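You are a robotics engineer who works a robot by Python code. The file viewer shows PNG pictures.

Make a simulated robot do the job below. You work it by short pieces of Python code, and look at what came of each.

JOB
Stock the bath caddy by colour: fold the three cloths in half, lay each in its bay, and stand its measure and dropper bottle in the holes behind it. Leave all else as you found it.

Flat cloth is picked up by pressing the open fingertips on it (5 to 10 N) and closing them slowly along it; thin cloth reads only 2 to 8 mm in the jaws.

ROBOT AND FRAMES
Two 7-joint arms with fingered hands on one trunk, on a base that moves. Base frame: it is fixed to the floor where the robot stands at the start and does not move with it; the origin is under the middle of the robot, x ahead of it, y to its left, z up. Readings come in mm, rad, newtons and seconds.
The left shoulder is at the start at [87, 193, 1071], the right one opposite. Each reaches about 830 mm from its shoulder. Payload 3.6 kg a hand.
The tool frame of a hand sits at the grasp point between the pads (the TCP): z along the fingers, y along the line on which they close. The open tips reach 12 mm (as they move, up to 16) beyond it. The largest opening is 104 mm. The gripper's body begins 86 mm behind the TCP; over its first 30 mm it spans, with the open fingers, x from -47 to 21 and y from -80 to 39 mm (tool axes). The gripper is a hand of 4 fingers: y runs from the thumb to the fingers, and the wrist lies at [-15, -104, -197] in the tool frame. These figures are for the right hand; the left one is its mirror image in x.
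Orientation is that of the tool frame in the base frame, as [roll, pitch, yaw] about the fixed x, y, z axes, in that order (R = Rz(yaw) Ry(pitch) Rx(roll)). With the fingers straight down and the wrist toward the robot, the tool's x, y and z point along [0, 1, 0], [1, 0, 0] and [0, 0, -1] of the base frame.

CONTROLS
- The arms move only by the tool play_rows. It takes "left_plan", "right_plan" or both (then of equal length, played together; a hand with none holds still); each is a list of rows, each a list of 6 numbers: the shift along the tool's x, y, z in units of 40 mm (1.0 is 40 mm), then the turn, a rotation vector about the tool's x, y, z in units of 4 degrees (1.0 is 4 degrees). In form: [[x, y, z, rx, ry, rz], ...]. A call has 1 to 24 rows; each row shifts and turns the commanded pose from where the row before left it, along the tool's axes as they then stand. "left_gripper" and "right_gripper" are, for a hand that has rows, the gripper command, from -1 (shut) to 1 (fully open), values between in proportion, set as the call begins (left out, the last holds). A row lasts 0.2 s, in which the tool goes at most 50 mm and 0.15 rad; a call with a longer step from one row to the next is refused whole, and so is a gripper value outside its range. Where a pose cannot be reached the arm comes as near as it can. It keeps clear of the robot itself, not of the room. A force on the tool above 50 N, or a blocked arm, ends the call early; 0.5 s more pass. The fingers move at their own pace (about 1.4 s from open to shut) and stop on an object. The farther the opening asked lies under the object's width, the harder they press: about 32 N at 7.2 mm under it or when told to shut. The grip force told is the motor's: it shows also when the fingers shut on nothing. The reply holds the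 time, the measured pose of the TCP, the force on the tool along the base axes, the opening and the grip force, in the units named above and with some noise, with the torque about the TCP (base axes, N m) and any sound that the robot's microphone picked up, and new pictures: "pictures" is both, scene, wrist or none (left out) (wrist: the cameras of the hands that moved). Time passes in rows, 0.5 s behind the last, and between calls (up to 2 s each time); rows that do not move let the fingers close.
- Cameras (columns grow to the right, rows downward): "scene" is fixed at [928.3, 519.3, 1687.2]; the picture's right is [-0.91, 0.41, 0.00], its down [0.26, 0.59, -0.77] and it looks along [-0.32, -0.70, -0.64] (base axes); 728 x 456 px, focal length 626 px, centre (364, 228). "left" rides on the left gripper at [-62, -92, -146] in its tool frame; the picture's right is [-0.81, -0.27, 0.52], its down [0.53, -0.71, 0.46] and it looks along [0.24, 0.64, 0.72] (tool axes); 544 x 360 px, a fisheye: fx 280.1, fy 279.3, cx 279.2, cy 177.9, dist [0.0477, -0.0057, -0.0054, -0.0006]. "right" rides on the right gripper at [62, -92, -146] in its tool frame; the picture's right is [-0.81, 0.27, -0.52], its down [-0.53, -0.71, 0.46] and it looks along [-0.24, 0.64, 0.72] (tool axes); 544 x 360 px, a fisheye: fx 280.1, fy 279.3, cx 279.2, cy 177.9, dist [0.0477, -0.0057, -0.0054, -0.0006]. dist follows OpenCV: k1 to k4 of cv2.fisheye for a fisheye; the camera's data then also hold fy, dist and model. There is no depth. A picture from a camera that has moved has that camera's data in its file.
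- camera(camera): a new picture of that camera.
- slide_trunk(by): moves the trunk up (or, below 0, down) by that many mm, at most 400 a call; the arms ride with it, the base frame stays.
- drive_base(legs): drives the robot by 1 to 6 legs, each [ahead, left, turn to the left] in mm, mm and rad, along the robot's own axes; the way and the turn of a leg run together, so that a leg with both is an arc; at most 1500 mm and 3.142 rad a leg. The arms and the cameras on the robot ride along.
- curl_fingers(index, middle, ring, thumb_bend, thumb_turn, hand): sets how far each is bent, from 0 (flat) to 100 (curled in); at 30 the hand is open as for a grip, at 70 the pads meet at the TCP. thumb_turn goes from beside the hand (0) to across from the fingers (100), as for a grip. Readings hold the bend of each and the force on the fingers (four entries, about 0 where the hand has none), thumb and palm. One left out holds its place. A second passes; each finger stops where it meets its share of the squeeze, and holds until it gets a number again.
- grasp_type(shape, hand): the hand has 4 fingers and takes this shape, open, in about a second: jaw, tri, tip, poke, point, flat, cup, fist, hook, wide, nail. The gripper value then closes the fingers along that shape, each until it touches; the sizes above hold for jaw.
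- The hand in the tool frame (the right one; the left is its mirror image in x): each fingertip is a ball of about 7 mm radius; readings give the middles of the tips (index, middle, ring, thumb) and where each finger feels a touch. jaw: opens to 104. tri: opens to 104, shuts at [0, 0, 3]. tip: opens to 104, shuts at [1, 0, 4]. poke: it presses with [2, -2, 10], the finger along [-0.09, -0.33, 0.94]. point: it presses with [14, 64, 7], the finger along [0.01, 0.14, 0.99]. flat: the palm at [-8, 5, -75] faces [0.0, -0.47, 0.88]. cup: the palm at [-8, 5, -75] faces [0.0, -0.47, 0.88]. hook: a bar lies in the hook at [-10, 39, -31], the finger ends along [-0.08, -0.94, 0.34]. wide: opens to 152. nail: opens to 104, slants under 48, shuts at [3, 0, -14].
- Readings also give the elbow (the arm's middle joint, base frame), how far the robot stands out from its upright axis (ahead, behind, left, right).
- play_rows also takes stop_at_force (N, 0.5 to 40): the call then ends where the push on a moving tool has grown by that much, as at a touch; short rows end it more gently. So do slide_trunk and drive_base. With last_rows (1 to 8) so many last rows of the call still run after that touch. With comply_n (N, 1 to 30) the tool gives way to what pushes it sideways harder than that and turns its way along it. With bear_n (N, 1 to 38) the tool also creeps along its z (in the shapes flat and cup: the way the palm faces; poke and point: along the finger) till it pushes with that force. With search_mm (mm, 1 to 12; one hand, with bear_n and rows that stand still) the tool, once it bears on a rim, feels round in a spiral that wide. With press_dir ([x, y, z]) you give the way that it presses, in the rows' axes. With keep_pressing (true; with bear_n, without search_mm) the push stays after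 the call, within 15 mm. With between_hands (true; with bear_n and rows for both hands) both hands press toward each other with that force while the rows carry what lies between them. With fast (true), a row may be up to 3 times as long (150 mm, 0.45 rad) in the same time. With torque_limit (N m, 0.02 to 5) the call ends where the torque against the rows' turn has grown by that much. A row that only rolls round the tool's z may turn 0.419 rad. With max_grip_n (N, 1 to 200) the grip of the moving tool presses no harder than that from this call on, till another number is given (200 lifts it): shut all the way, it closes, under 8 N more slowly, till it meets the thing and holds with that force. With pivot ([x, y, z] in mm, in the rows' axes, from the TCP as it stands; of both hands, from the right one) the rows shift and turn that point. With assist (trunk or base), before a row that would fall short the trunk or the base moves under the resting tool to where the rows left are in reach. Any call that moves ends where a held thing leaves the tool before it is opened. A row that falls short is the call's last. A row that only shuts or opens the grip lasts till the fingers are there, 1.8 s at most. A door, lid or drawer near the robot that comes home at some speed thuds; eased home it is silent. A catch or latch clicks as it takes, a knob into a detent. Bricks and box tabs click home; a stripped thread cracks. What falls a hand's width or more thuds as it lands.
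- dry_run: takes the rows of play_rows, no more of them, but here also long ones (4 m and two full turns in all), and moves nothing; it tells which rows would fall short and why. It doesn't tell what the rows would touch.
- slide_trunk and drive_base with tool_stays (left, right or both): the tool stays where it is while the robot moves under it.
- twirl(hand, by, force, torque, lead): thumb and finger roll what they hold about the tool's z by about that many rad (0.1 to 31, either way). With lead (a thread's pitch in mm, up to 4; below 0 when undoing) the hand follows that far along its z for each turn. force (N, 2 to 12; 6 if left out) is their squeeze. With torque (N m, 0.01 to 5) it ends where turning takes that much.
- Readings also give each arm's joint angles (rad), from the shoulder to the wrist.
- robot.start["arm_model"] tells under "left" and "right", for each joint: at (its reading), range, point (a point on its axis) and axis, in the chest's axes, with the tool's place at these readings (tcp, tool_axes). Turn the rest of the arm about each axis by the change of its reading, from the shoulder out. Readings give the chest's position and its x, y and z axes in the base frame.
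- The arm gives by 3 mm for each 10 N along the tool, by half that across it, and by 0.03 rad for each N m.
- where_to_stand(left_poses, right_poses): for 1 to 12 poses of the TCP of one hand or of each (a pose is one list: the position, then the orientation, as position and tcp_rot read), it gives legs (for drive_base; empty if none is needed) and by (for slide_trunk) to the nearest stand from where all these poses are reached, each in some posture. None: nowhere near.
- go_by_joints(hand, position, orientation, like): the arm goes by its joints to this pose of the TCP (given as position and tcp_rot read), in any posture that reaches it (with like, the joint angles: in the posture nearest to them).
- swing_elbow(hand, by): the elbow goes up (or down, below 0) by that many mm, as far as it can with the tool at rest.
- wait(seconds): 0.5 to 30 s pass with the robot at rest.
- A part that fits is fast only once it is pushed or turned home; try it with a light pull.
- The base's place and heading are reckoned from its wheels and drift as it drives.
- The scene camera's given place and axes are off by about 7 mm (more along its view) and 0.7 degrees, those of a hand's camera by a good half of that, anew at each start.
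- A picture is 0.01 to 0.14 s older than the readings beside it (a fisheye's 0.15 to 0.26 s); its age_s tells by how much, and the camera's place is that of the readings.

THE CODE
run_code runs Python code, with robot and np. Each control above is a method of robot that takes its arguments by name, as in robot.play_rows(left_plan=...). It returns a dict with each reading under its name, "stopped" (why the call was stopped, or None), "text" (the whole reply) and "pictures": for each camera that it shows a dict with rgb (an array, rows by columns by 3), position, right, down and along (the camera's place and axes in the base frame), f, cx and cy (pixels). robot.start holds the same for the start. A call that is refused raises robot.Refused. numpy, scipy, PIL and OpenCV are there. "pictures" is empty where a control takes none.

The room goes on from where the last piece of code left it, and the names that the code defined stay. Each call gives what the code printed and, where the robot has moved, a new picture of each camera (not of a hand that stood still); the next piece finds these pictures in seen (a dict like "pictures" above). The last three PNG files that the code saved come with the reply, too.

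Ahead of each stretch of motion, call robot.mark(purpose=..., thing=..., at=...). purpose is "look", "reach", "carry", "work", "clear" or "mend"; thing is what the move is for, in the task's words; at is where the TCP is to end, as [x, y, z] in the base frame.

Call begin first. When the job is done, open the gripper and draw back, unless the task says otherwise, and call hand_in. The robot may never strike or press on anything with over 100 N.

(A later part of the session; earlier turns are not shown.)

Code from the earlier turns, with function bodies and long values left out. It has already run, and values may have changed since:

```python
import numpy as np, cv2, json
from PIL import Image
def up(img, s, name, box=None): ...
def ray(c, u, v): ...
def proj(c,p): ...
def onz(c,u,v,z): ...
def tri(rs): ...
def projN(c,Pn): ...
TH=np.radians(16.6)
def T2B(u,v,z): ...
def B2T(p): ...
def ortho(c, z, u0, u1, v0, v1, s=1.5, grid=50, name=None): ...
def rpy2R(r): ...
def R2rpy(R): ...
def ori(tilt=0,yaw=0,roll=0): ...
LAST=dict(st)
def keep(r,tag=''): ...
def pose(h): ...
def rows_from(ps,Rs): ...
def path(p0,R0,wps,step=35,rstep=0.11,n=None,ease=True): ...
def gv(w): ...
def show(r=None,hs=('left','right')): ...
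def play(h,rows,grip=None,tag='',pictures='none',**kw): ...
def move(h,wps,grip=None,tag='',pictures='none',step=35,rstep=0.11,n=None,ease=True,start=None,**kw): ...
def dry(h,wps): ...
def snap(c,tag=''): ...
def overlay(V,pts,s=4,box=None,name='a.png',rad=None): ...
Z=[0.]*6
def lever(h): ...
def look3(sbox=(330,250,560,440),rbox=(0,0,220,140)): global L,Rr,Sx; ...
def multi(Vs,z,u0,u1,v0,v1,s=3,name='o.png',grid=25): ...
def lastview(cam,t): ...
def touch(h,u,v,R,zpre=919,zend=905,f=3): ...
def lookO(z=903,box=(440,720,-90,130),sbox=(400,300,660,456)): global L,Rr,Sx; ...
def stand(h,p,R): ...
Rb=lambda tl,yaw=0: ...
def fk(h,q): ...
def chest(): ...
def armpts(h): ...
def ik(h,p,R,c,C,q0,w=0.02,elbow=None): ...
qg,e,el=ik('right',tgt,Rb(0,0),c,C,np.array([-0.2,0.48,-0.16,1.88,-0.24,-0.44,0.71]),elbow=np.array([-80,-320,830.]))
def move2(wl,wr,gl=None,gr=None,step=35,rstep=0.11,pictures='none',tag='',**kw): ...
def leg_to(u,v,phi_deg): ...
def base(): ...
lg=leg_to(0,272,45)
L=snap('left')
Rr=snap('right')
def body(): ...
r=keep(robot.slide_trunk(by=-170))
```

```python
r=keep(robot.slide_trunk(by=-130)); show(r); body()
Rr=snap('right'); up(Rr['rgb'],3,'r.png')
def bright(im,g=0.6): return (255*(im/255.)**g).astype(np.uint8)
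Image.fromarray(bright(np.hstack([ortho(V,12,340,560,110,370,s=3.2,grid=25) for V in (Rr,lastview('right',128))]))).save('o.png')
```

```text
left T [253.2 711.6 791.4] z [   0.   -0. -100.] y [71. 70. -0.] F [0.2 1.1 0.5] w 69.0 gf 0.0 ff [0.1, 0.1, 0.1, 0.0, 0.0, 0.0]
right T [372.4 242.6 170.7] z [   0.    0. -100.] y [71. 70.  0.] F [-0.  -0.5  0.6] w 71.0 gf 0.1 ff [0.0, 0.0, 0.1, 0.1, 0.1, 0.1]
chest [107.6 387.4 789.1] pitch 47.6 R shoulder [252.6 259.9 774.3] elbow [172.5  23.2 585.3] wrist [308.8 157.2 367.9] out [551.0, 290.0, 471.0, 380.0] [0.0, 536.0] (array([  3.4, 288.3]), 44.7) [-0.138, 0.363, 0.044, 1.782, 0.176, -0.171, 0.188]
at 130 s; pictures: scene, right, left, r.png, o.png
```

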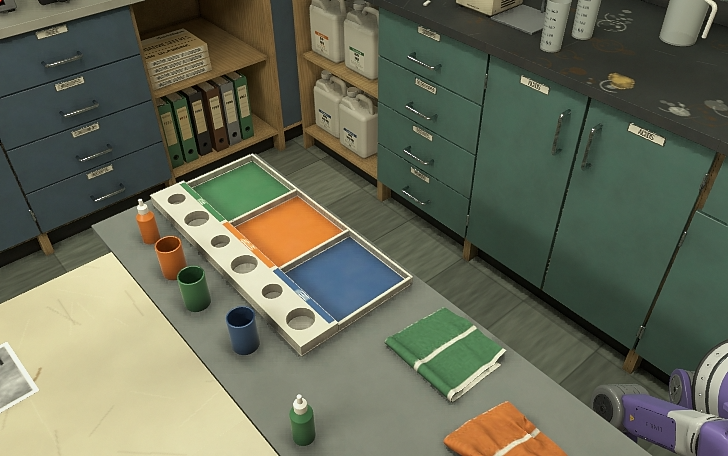

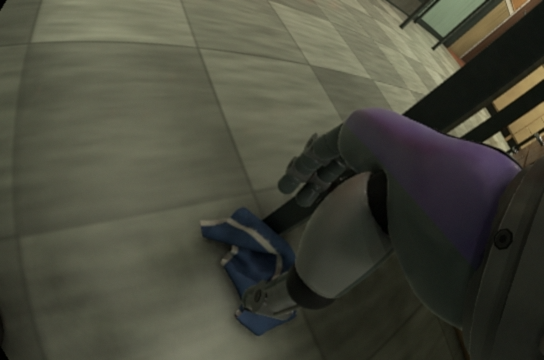

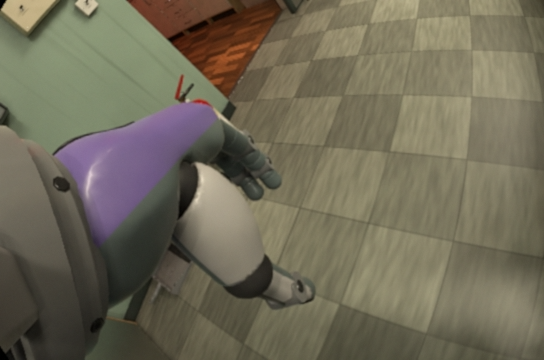

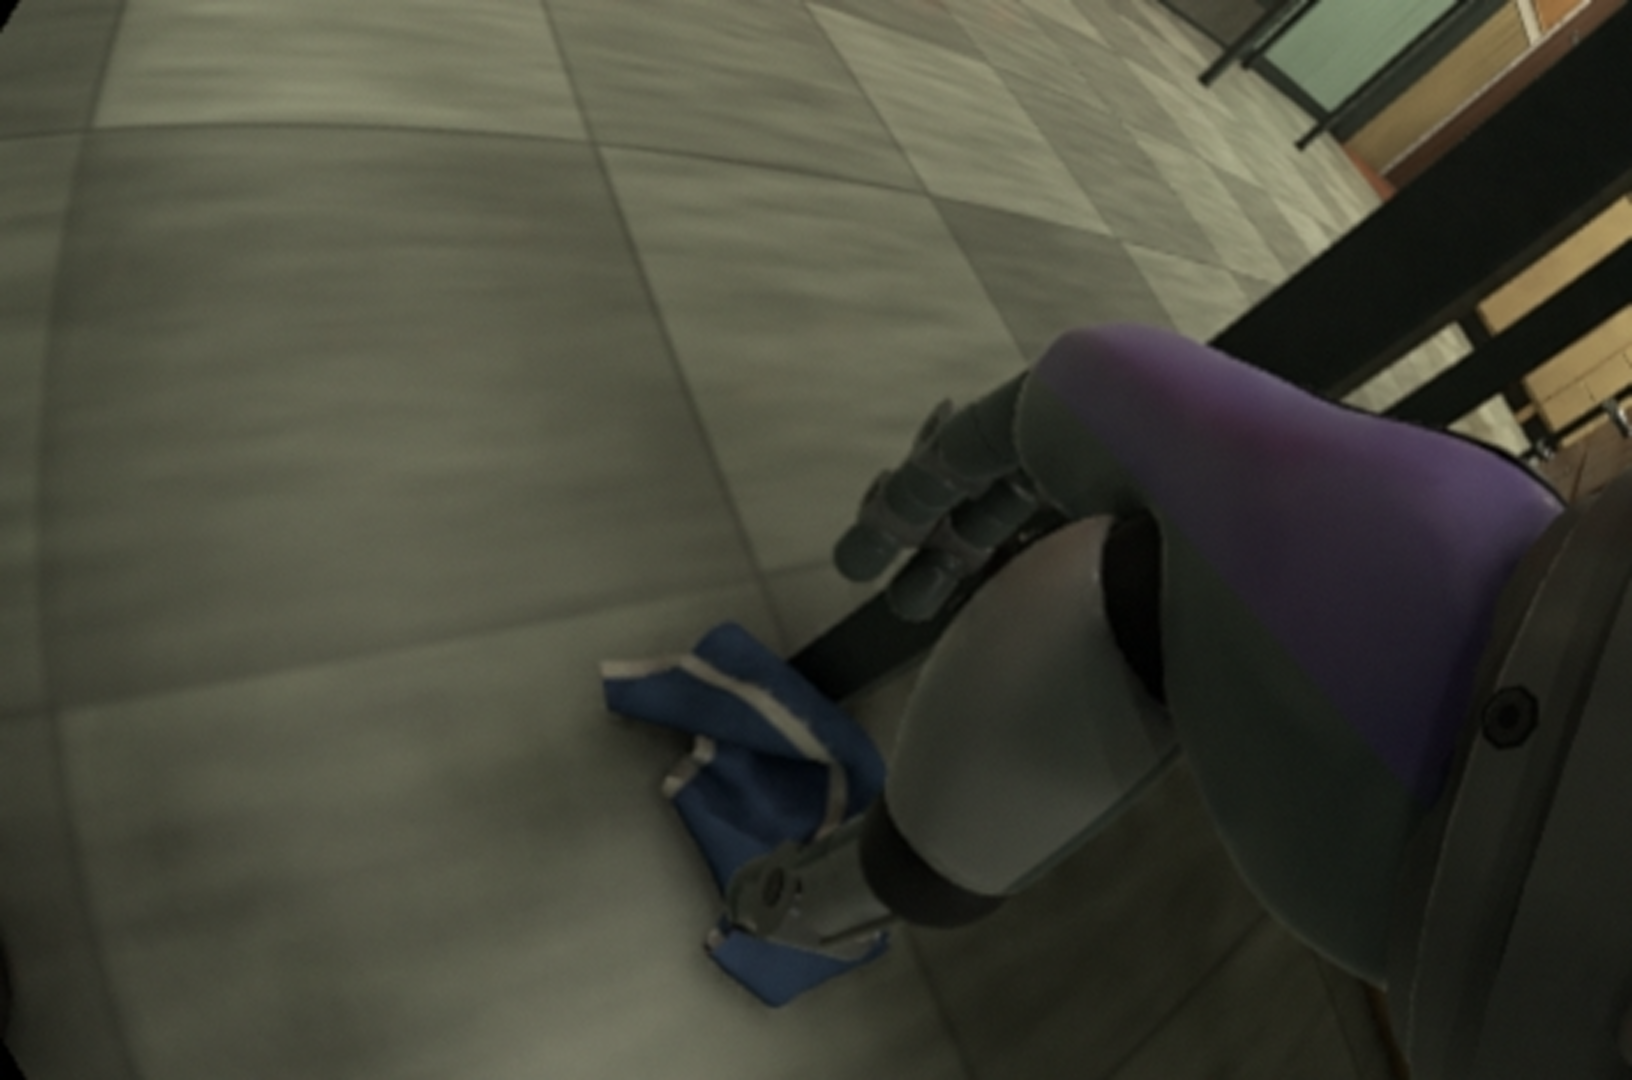

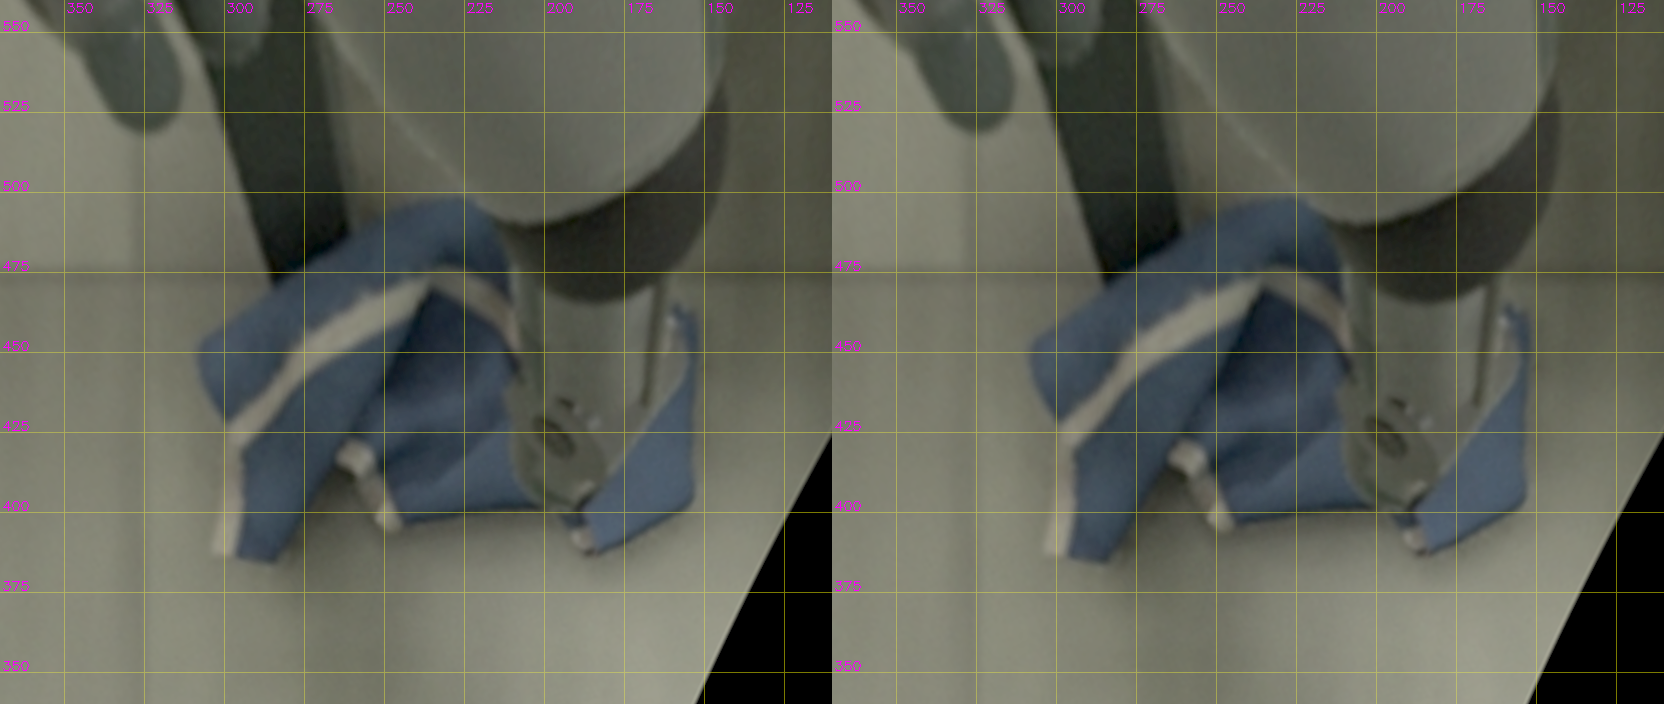

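```python
V1=lastview('right',126); print(V1['clock'],V1['tcp'])
Image.fromarray(bright(np.hstack([cv2.resize(V1['rgb'][245:345,150:240],None,fx=9,fy=9,interpolation=cv2.INTER_CUBIC)[:900],cv2.resize(Rr['rgb'][195:345,190:310],None,fx=6,fy=6,interpolation=cv2.INTER_CUBIC)]))).save('a.png')
for nm,a,b in [('end stripe',(484,803),(599,663)),('end corner',(490,832),(608,712)),('left bump',(562,777),(728,623)),('stripe bend',(533,801),(688,660)),('stripe mid',(612,862),(828,760)),('edge stripe',(520,872),(668,790)),('right corner',(577,997),(775,1007))]:
    p,e=tri([ray(V1,a[0]/3,a[1]/3),ray(Rr,b[0]/3,b[1]/3)]); print(nm,B2T(p),e,[B2T(onz(Rr,b[0]/3,b[1]/3,z))[:2] for z in (0,25)])
for yaw in (45,70,90):
  for tl in (0,-10):
    print(yaw,tl,dry('right',[(T2B(395,280,80),ori(tl,yaw)),(T2B(405,288,13),ori(tl,yaw))]).split('\n')[0][:260])
```

```text
125.7 [289.  338.1 470.5]
end stripe [390.7 304.6   3.5] [1.5, 1.5] [array([391.3, 306.8]), array([381.2, 300.1])]
end corner [389.  284.2   0.2] [1.9, 1.9] [array([388.1, 285.9]), array([378.3, 280.9])]
left bump [451.3 307.1  10. ] [1.8, 1.8] [array([456.6, 311.5]), array([441.3, 304.4])]
stripe bend [423.5 294.7  14.8] [1.0, 1.0] [array([430.9, 299.2]), array([417.7, 293.1])]
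stripe mid [460.3 235.6  27.7] [1.2, 1.2] [array([479.1, 238.2]), array([462. , 236.9])]
edge stripe [401.6 248.9  -0.9] [0.2, 0.2] [array([401.2, 248.6]), array([390.3, 246.5])]
right corner [406.9 152.3   4.9] [0.2, 0.2] [array([409. , 151.1]), array([397.5, 156.7])]
45 0 every row is in reach
45 -10 every row is in reach
70 0 every row is in reach
70 -10 every row is in reach
90 0 every row is in reach
90 -10 every row is in reach
at 130 s; pictures: scene, a.png
```

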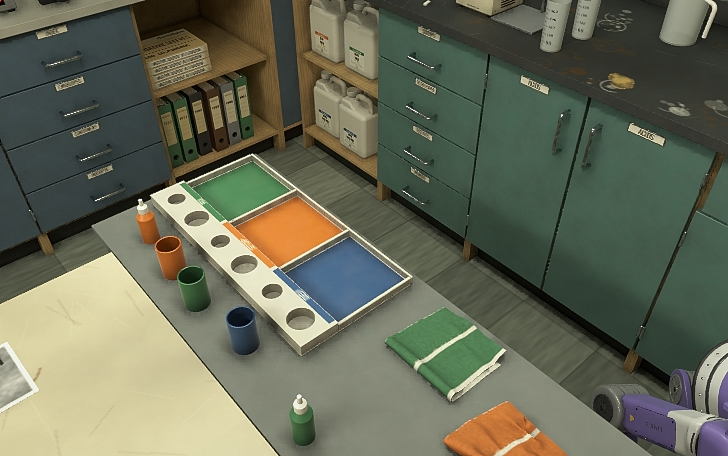

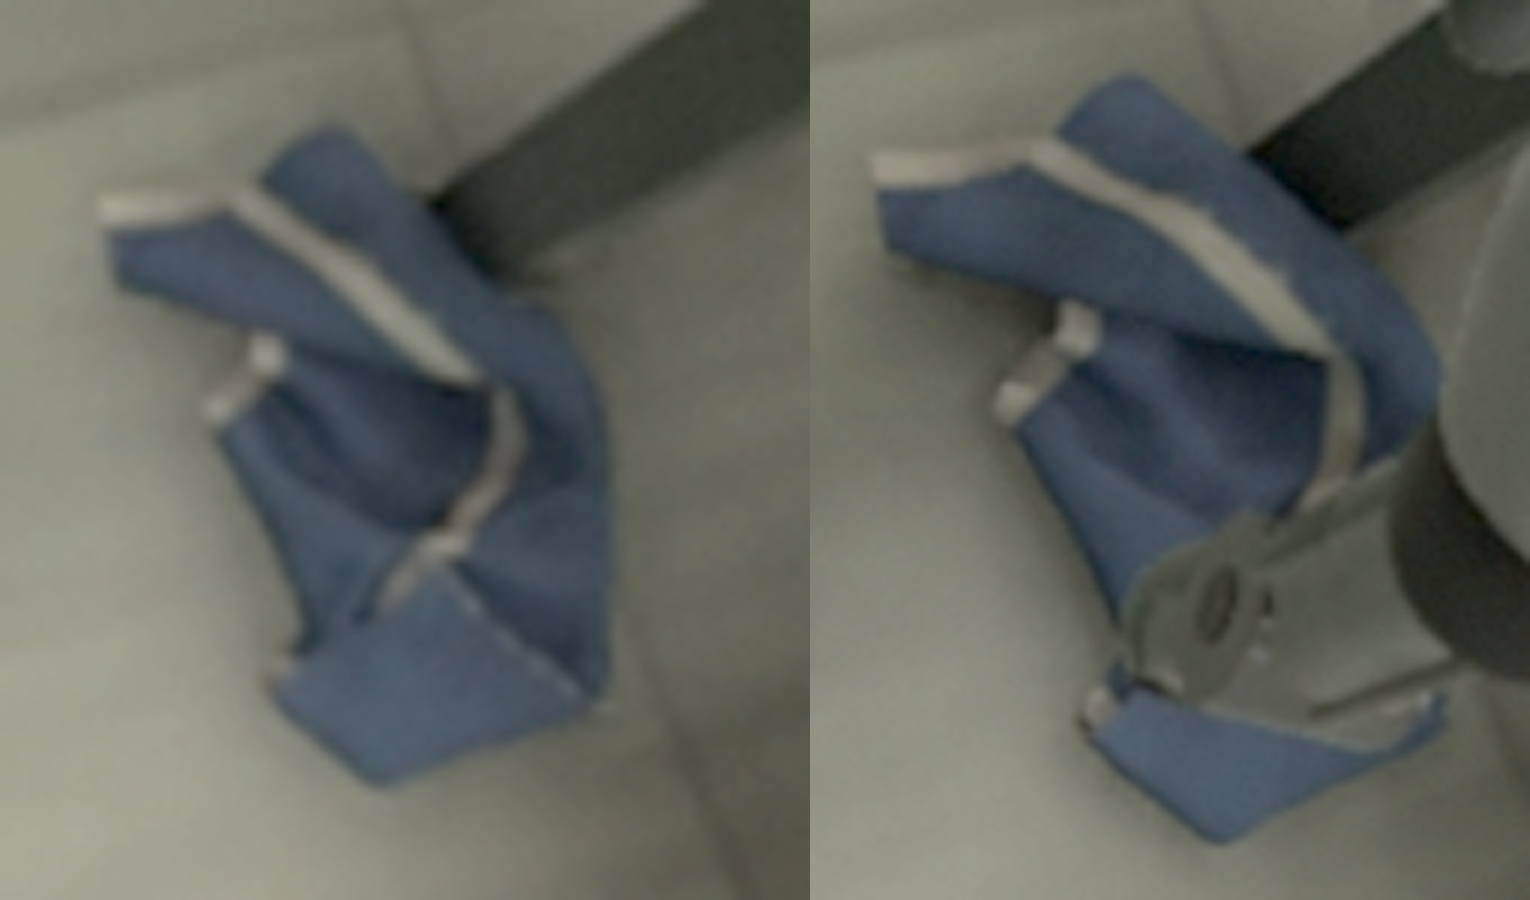

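```python
Rg=ori(0,88,-8)
print(dry('right',[(T2B(392,275,95),ori(0,70,-5)),(T2B(408,290,50),Rg),(T2B(408,290,10),Rg)]))
r=move('right',[(T2B(392,275,95),ori(0,70,-5)),(T2B(407,290,50),Rg)],grip=gv(40),step=25,rstep=0.09,stop_at_force=None) if False else move('right',[(T2B(392,275,95),ori(0,70,-5)),(T2B(407,290,50),Rg)],grip=gv(40),step=25,rstep=0.09)
show(r,['right']); body()
Rr=snap('right'); up(bright(Rr['rgb']),3,'r.png'); Image.fromarray(bright(ortho(Rr,8,340,560,110,370,s=3.2,grid=25))).save('o.png')
print([B2T(Rr['tcp']+Rr['R']@t) for t in Rr['tips']])
```

```text
every row is in reach
right fingertips at the last pose, as now bent (base frame): [[293.0, 433.0, 5.0], [309.0, 438.0, 7.0], [324.0, 443.0, 13.0], [320.0, 354.0, 6.0]]
right T [405.8 288.8  50.7] z [ 14.  -0. -99.] y [  4. 100.   0.] F [ 0.3 -0.2  0.4] w 40.1 gf 0.0 ff [0.1, 0.0, 0.0, 0.1, 0.0, 0.0]
chest [107.7 387.5 789.1] pitch 47.6 R shoulder [252.7 260.  774.3] elbow [335.5  99.  518.6] wrist [390.8 185.4 248. ] out [551.0, 290.0, 470.0, 454.0] [0.0, 536.0] (array([  3.4, 288.3]), 44.7) [0.538, 0.648, -0.735, 1.044, 0.065, 0.239, 0.124]
[array([401. , 315.7,  46. ]), array([418.2, 315.2,  48.3]), array([432.6, 315.8,  54.4]), array([405.9, 260.8,  48.3])]
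at 133 s; pictures: scene, right, r.png, o.png
```

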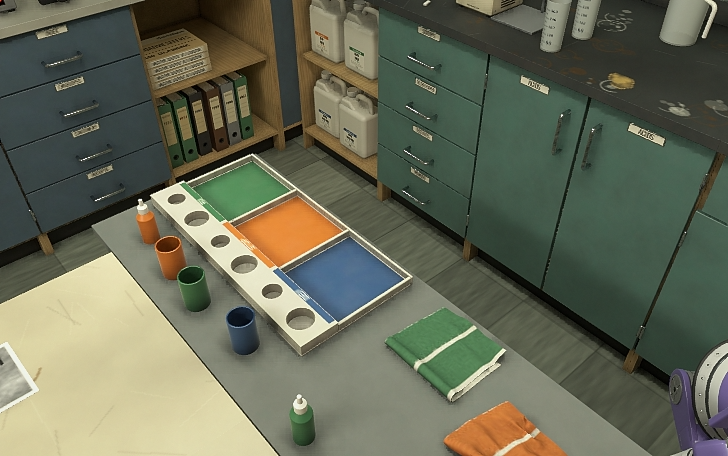

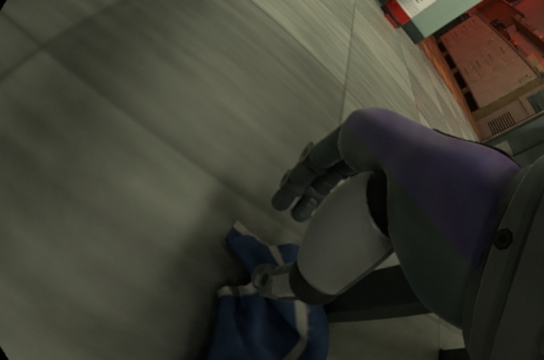

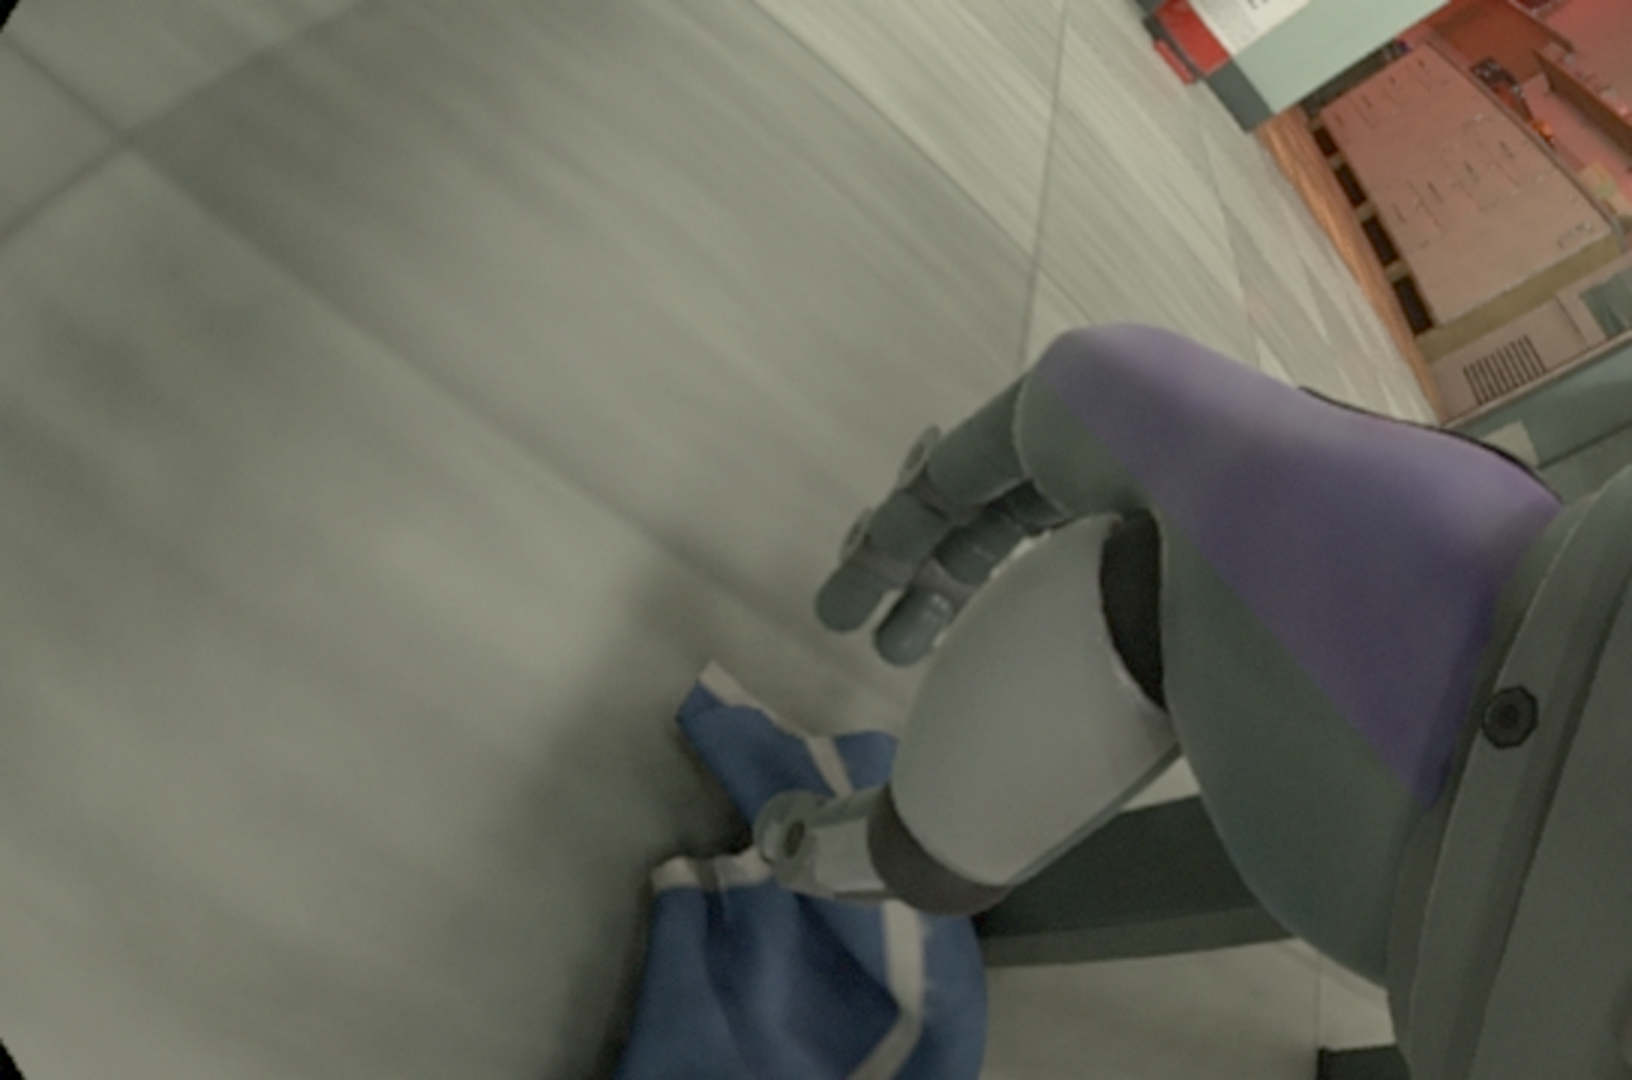

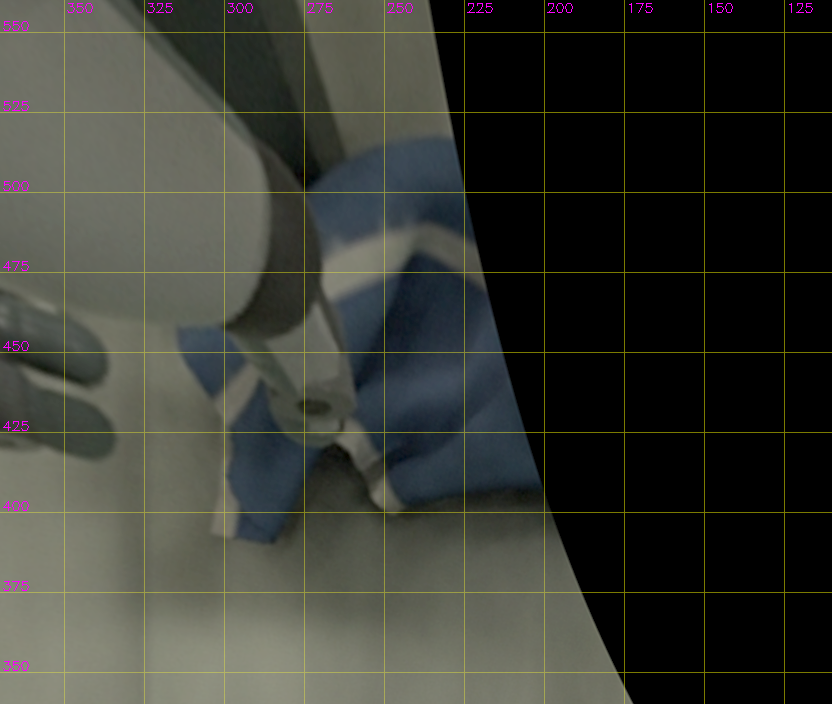

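```python
Rg=ori(1.5,88,-6)
r=move('right',[(T2B(412,293,22),Rg)],step=12,ease=False); show(r,['right'])
r=move('right',[(T2B(412,293,3),Rg)],step=3,ease=False,stop_at_force=2); show(r,['right']); print(lever('right'))
Rr=snap('right'); up(bright(Rr['rgb']),4,'a.png',(140,110,400,360))
r=play('right',[Z]*7,grip=-1,max_grip_n=7); show(r,['right']); print(LAST['right_fingertips'])
Rr=snap('right'); up(bright(Rr['rgb']),4,'b.png',(140,110,400,360))
r=play('right',[Z]*2,grip=-1,max_grip_n=20); show(r,['right']); print(LAST['right_fingertips'])
Rr=snap('right'); up(bright(Rr['rgb']),4,'c.png',(140,110,400,360))
```

```text
right T [412.4 293.4  19.8] z [ 10.   2. -99.] y [  3. 100.   3.] F [0.7 0.1 0.5] w 40.1 gf 0.2 ff [0.0, 0.1, 0.0, 0.0, 0.0, 0.1]
STOPPED: stopped in row 5 (right hand): the force on the tool changed by as much as was asked; the commanded pose now lies on the row's line, as far along as the tool got
right T [413.3 294.4  13.6] z [ 10.   2. -99.] y [  4. 100.   2.] F [ 0.6 -0.9  5.4] w 39.2 gf 0.1 ff [0.0, 0.0, 0.0, 0.0, 0.0, 0.1]
Fz 5.4  ru -1.4 rv -30.5
right T [414.1 293.5  12.8] z [ 10.   2. -99.] y [  4. 100.   2.] F [-0.8  0.2  0.5] w 1.9 gf 6.8 ff [0.0, 0.0, 0.1, 0.2, 0.0, 0.1]
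[[4.9, -2.8, 2.2], [-11.6, 0.2, 3.0], [-27.6, 0.0, -0.3], [-0.2, -16.2, 1.4]]
right T [414.3 293.7  13. ] z [ 10.   2. -99.] y [  4. 100.   2.] F [-0.2 -0.   1.3] w 0.0 gf 19.8 ff [0.0, 0.1, 0.0, 0.0, 0.1, 0.0]
[[6.2, -1.6, 3.0], [-12.0, -2.9, 2.9], [-27.6, 0.0, -0.3], [0.2, -12.9, 1.5]]
at 139 s; pictures: scene, right, a.png, b.png, c.png
```

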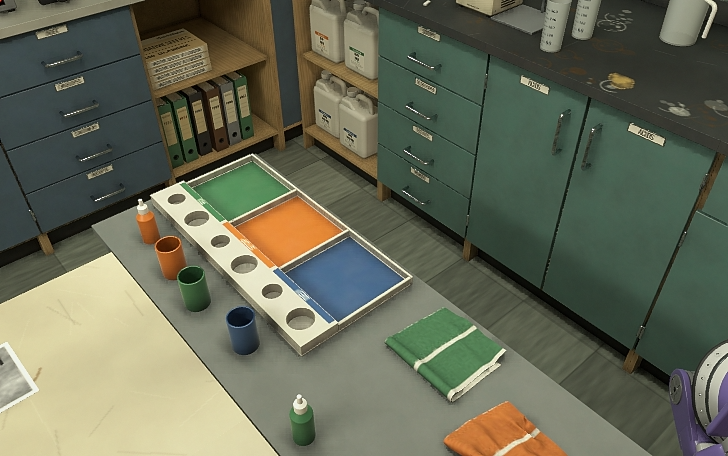

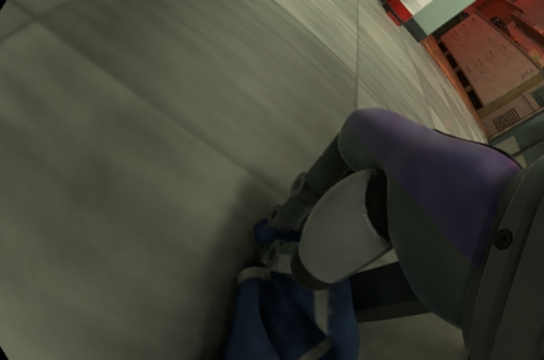

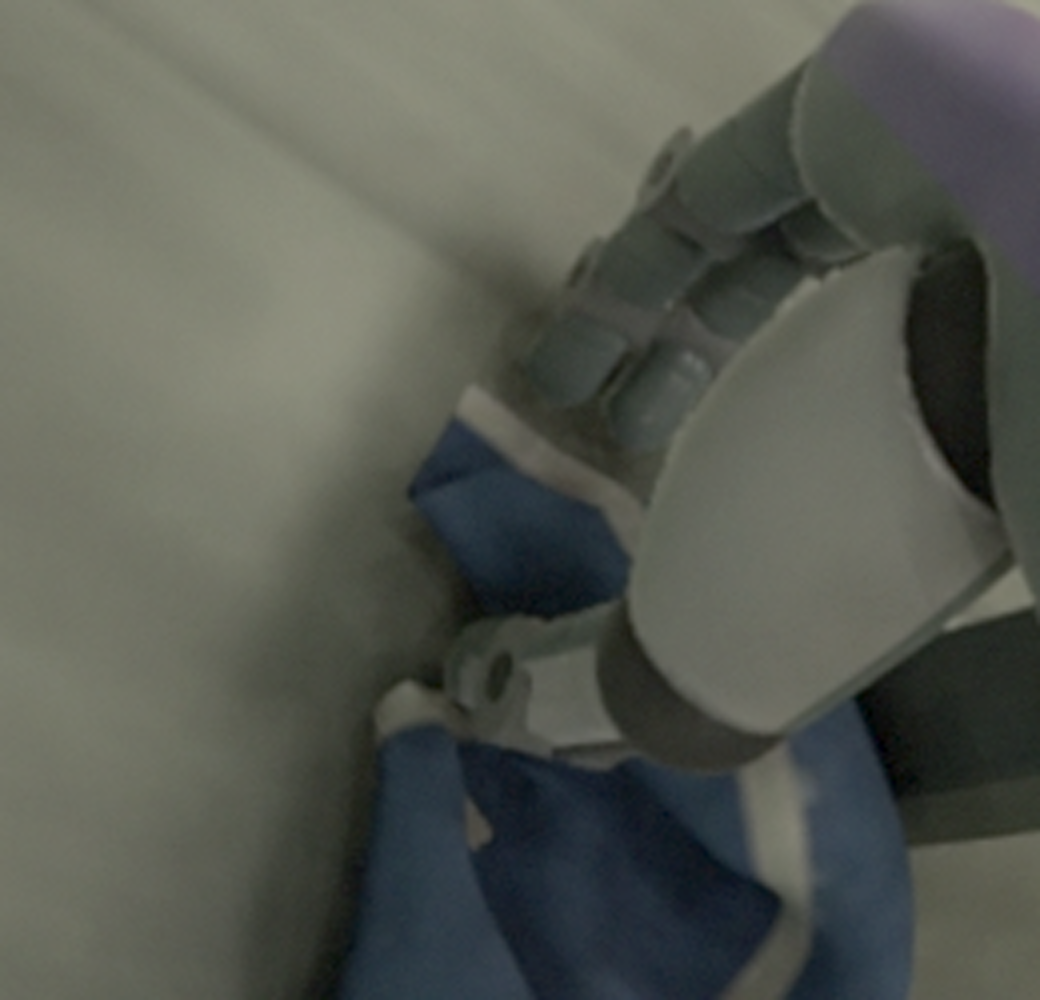

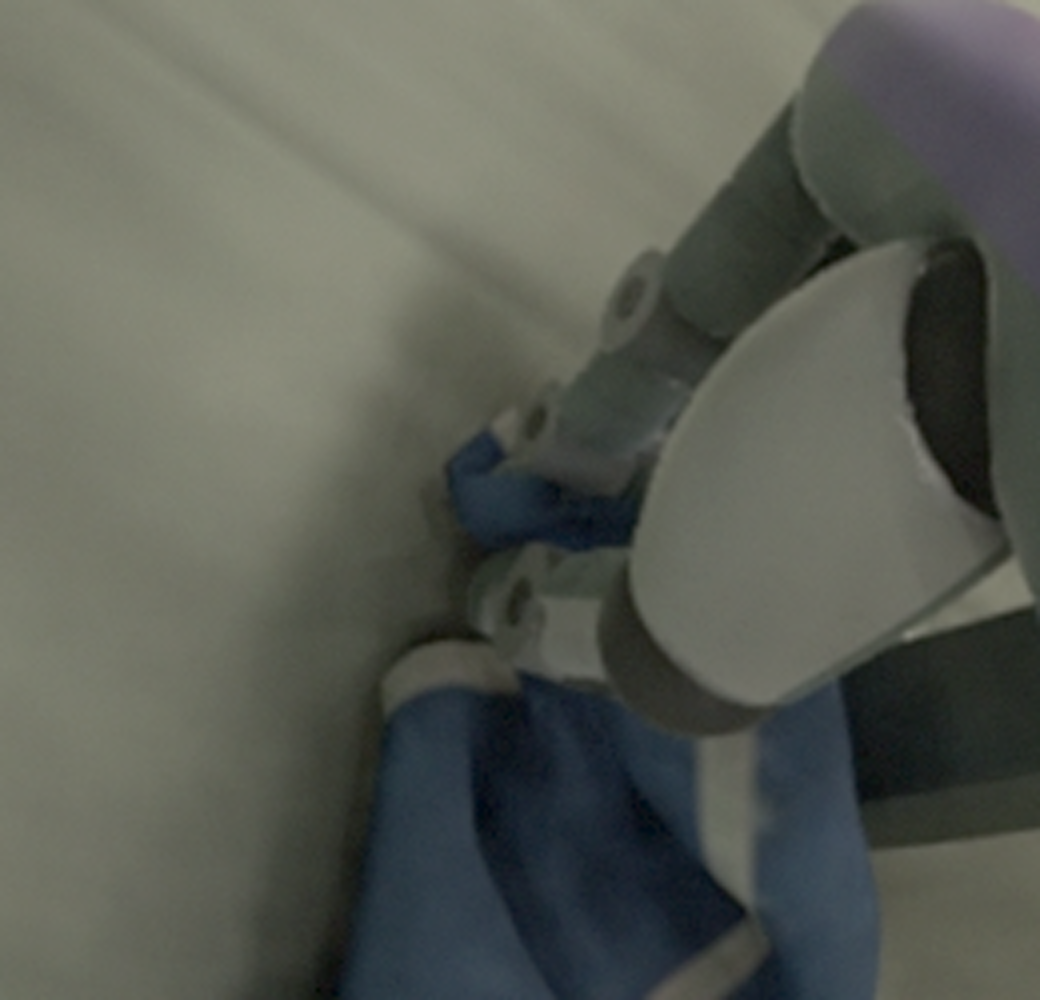

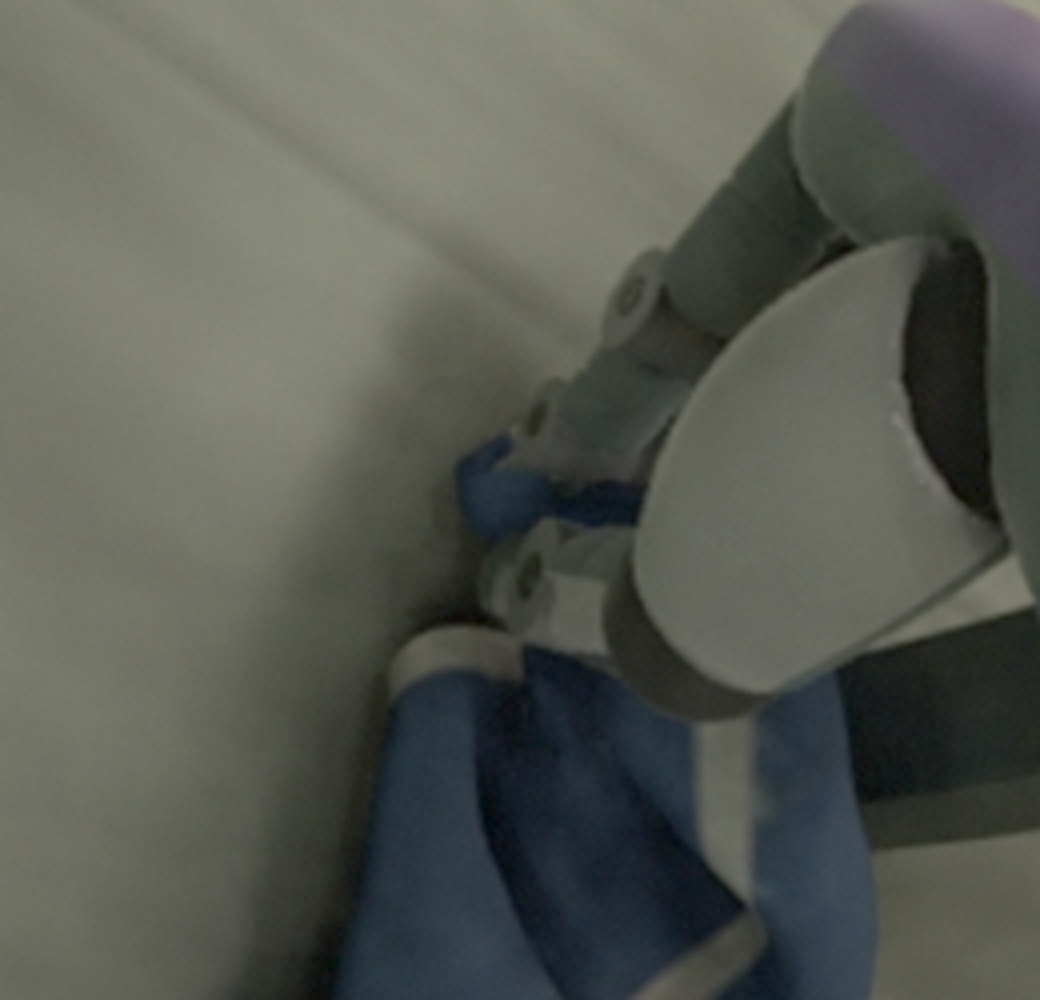

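```python
r=move('right',[(T2B(405,288,50),ori(0,86,-5)),(T2B(375,255,160),ori(0,70,0))],step=18,rstep=0.07); show(r,['right']); body(); print(LAST['right_fingertips'])
Rr=snap('right'); up(bright(Rr['rgb']),3,'r.png')
```

```text
right T [375.2 254.  159.2] z [  -0.    0. -100.] y [33. 94.  0.] F [ 0.8 -0.4 -0.3] w 0.0 gf 20.1 ff [0.0, 0.0, 0.0, 0.0, 0.0, 0.0]
chest [107.7 387.5 789.1] pitch 47.6 R shoulder [252.7 260.  774.3] elbow [291.1   3.5 598.5] wrist [353.5 149.8 356.8] out [551.0, 290.0, 470.0, 476.0] [0.0, 536.0] (array([  3.4, 288.3]), 44.7) [-0.007, 0.761, -0.279, 1.684, 0.195, -0.026, 0.206]
[[6.2, -1.6, 3.0], [-12.4, -4.0, 3.4], [-27.6, 0.0, -0.3], [0.4, -11.9, 1.8]]
at 142 s; pictures: scene, right, r.png
```

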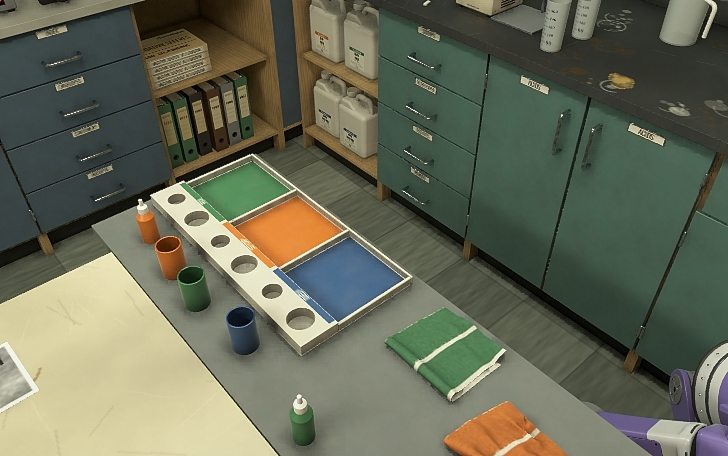

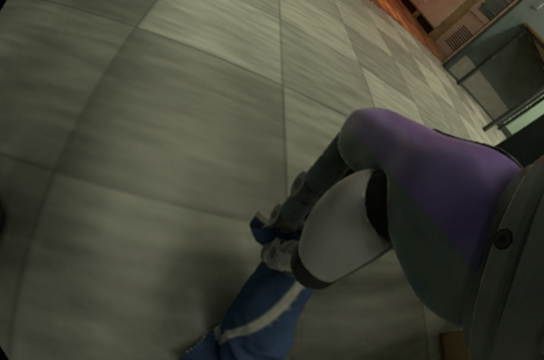

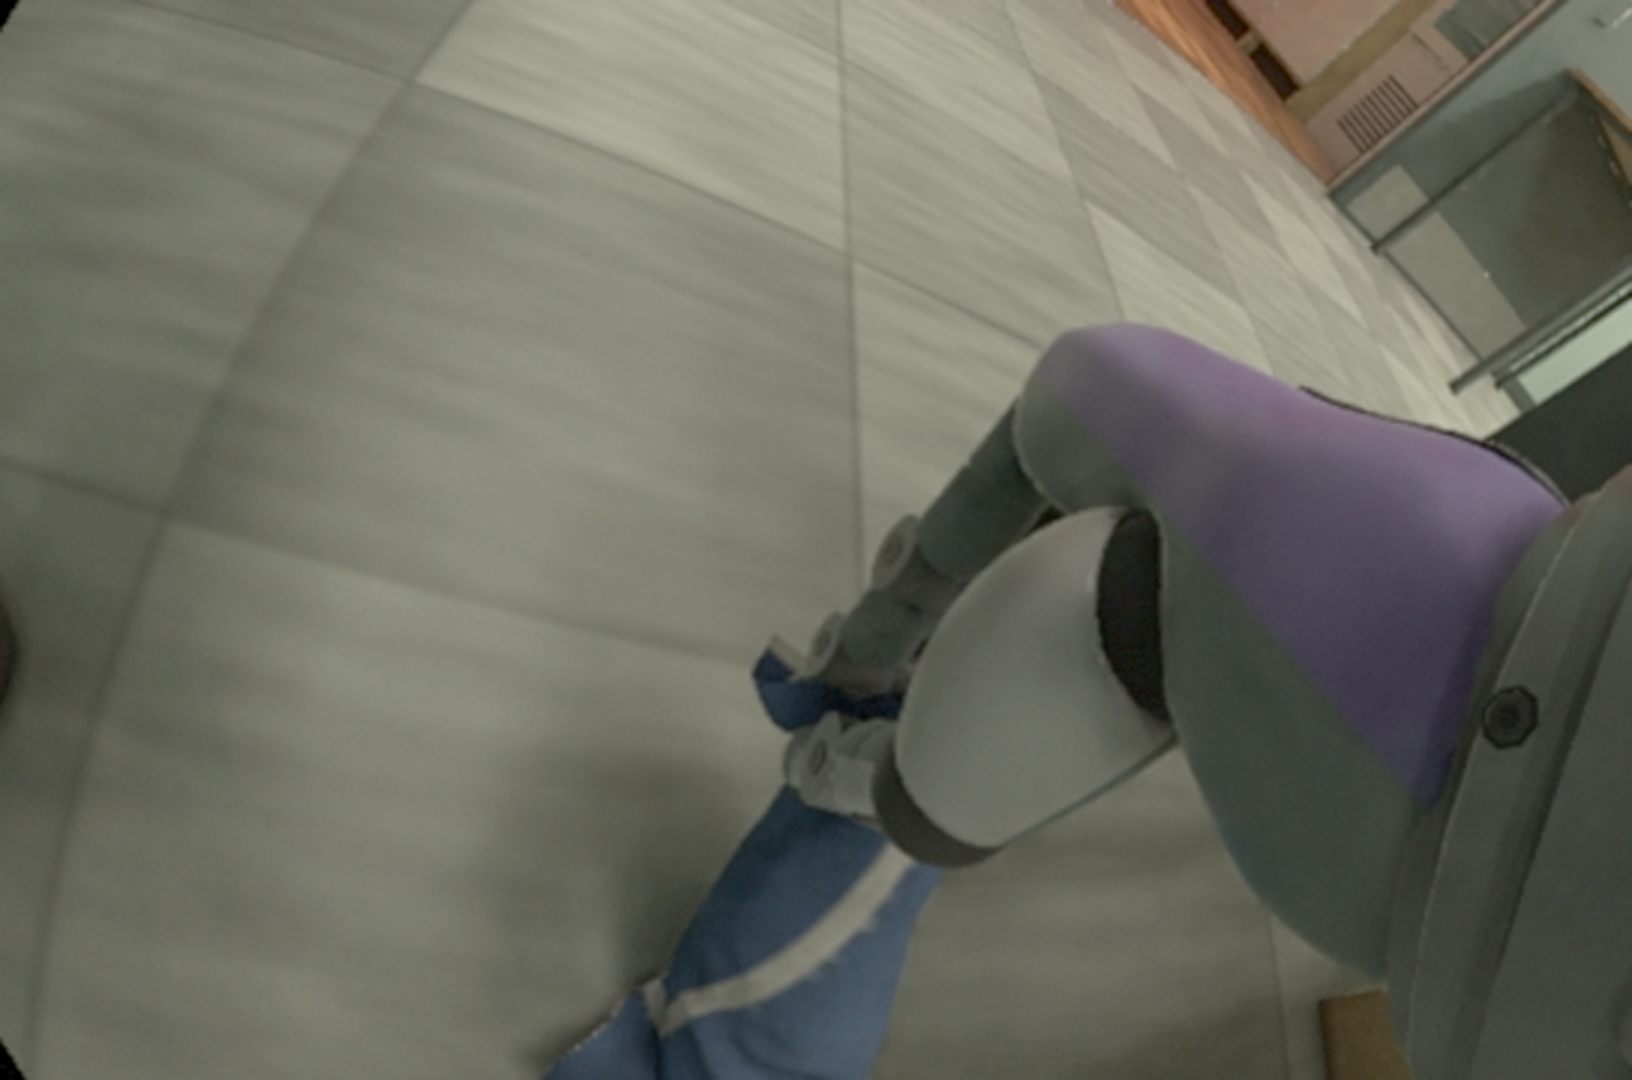

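```python
robot.mark(purpose="mend",thing="blue cloth",at=T2B(720,190,930).tolist())
r=keep(robot.slide_trunk(by=300)); show(r); body(); print(LAST['right_fingertips'])
Rr=snap('right'); L=snap('left'); up(bright(Rr['rgb'],.8),2,'r.png'); up(L['rgb'],2,'l.png')
for wp in ([(T2B(380,380,620),ori(15,55)),(T2B(400,480,800),ori(20,50)),(T2B(420,500,1000),ori(10,45)),(T2B(420,480,1190),ori(10,45))],
           [(T2B(380,380,620),ori(20,60)),(T2B(400,480,800),ori(35,55)),(T2B(420,500,1000),ori(35,50)),(T2B(420,480,1190),ori(35,45))]):
    print(dry('right',wp))
```

```text
left T [ 253.7  713.7 1089.2] z [  -0.   -0. -100.] y [71. 70. -0.] F [-0.2 -0.1  0.4] w 69.0 gf 0.1 ff [0.1, 0.0, 0.1, 0.0, 0.1, 0.0]
right T [373.8 253.7 458.4] z [  -0.    0. -100.] y [33. 94.  0.] F [ 1.1  0.8 -0.7] w 0.0 gf 20.0 ff [0.1, 0.0, 0.0, 0.1, 0.1, 0.0]
chest [  52.   332.9 1081.7] pitch 34.3 R shoulder [ 199.1  207.6 1070.4] elbow [286.1 -23.2 877.2] wrist [353.5 150.3 655.6] out [551.0, 284.0, 449.0, 494.0] [-300.0, 236.0] (array([  3.4, 288.3]), 44.7) [-0.005, 0.843, -0.408, 1.67, 0.307, -0.141, 0.227]
[[6.2, -1.6, 3.0], [-12.4, -4.0, 3.4], [-27.6, 0.0, -0.3], [0.4, -11.9, 1.8]]
right hand would fall short: row 2, 3, 4 (row 2: joint 4 at its end (1 is at the shoulder); short by 94.0 mm and 0.052 rad; another posture of the arm reaches the last pose; with assist the robot looks for a place from which the rows are in reach)
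right fingertips at the last pose, as now bent (base frame): [[258.0, 582.0, 1188.0], [272.0, 571.0, 1188.0], [287.0, 567.0, 1191.0], [258.0, 570.0, 1187.0]]
right hand would fall short: row 2, 3, 4 (row 2: joint 4 at its end (1 is at the shoulder); short by 53.0 mm and 0.07 rad; another posture of the arm reaches the last pose; with assist the robot looks for a place from which the rows are in reach)
right fingertips at the last pose, as now bent (base frame): [[259.0, 583.0, 1188.0], [273.0, 572.0, 1186.0], [287.0, 567.0, 1191.0], [259.0, 572.0, 1183.0]]
at 148 s; pictures: scene, right, left, r.png, l.png
```

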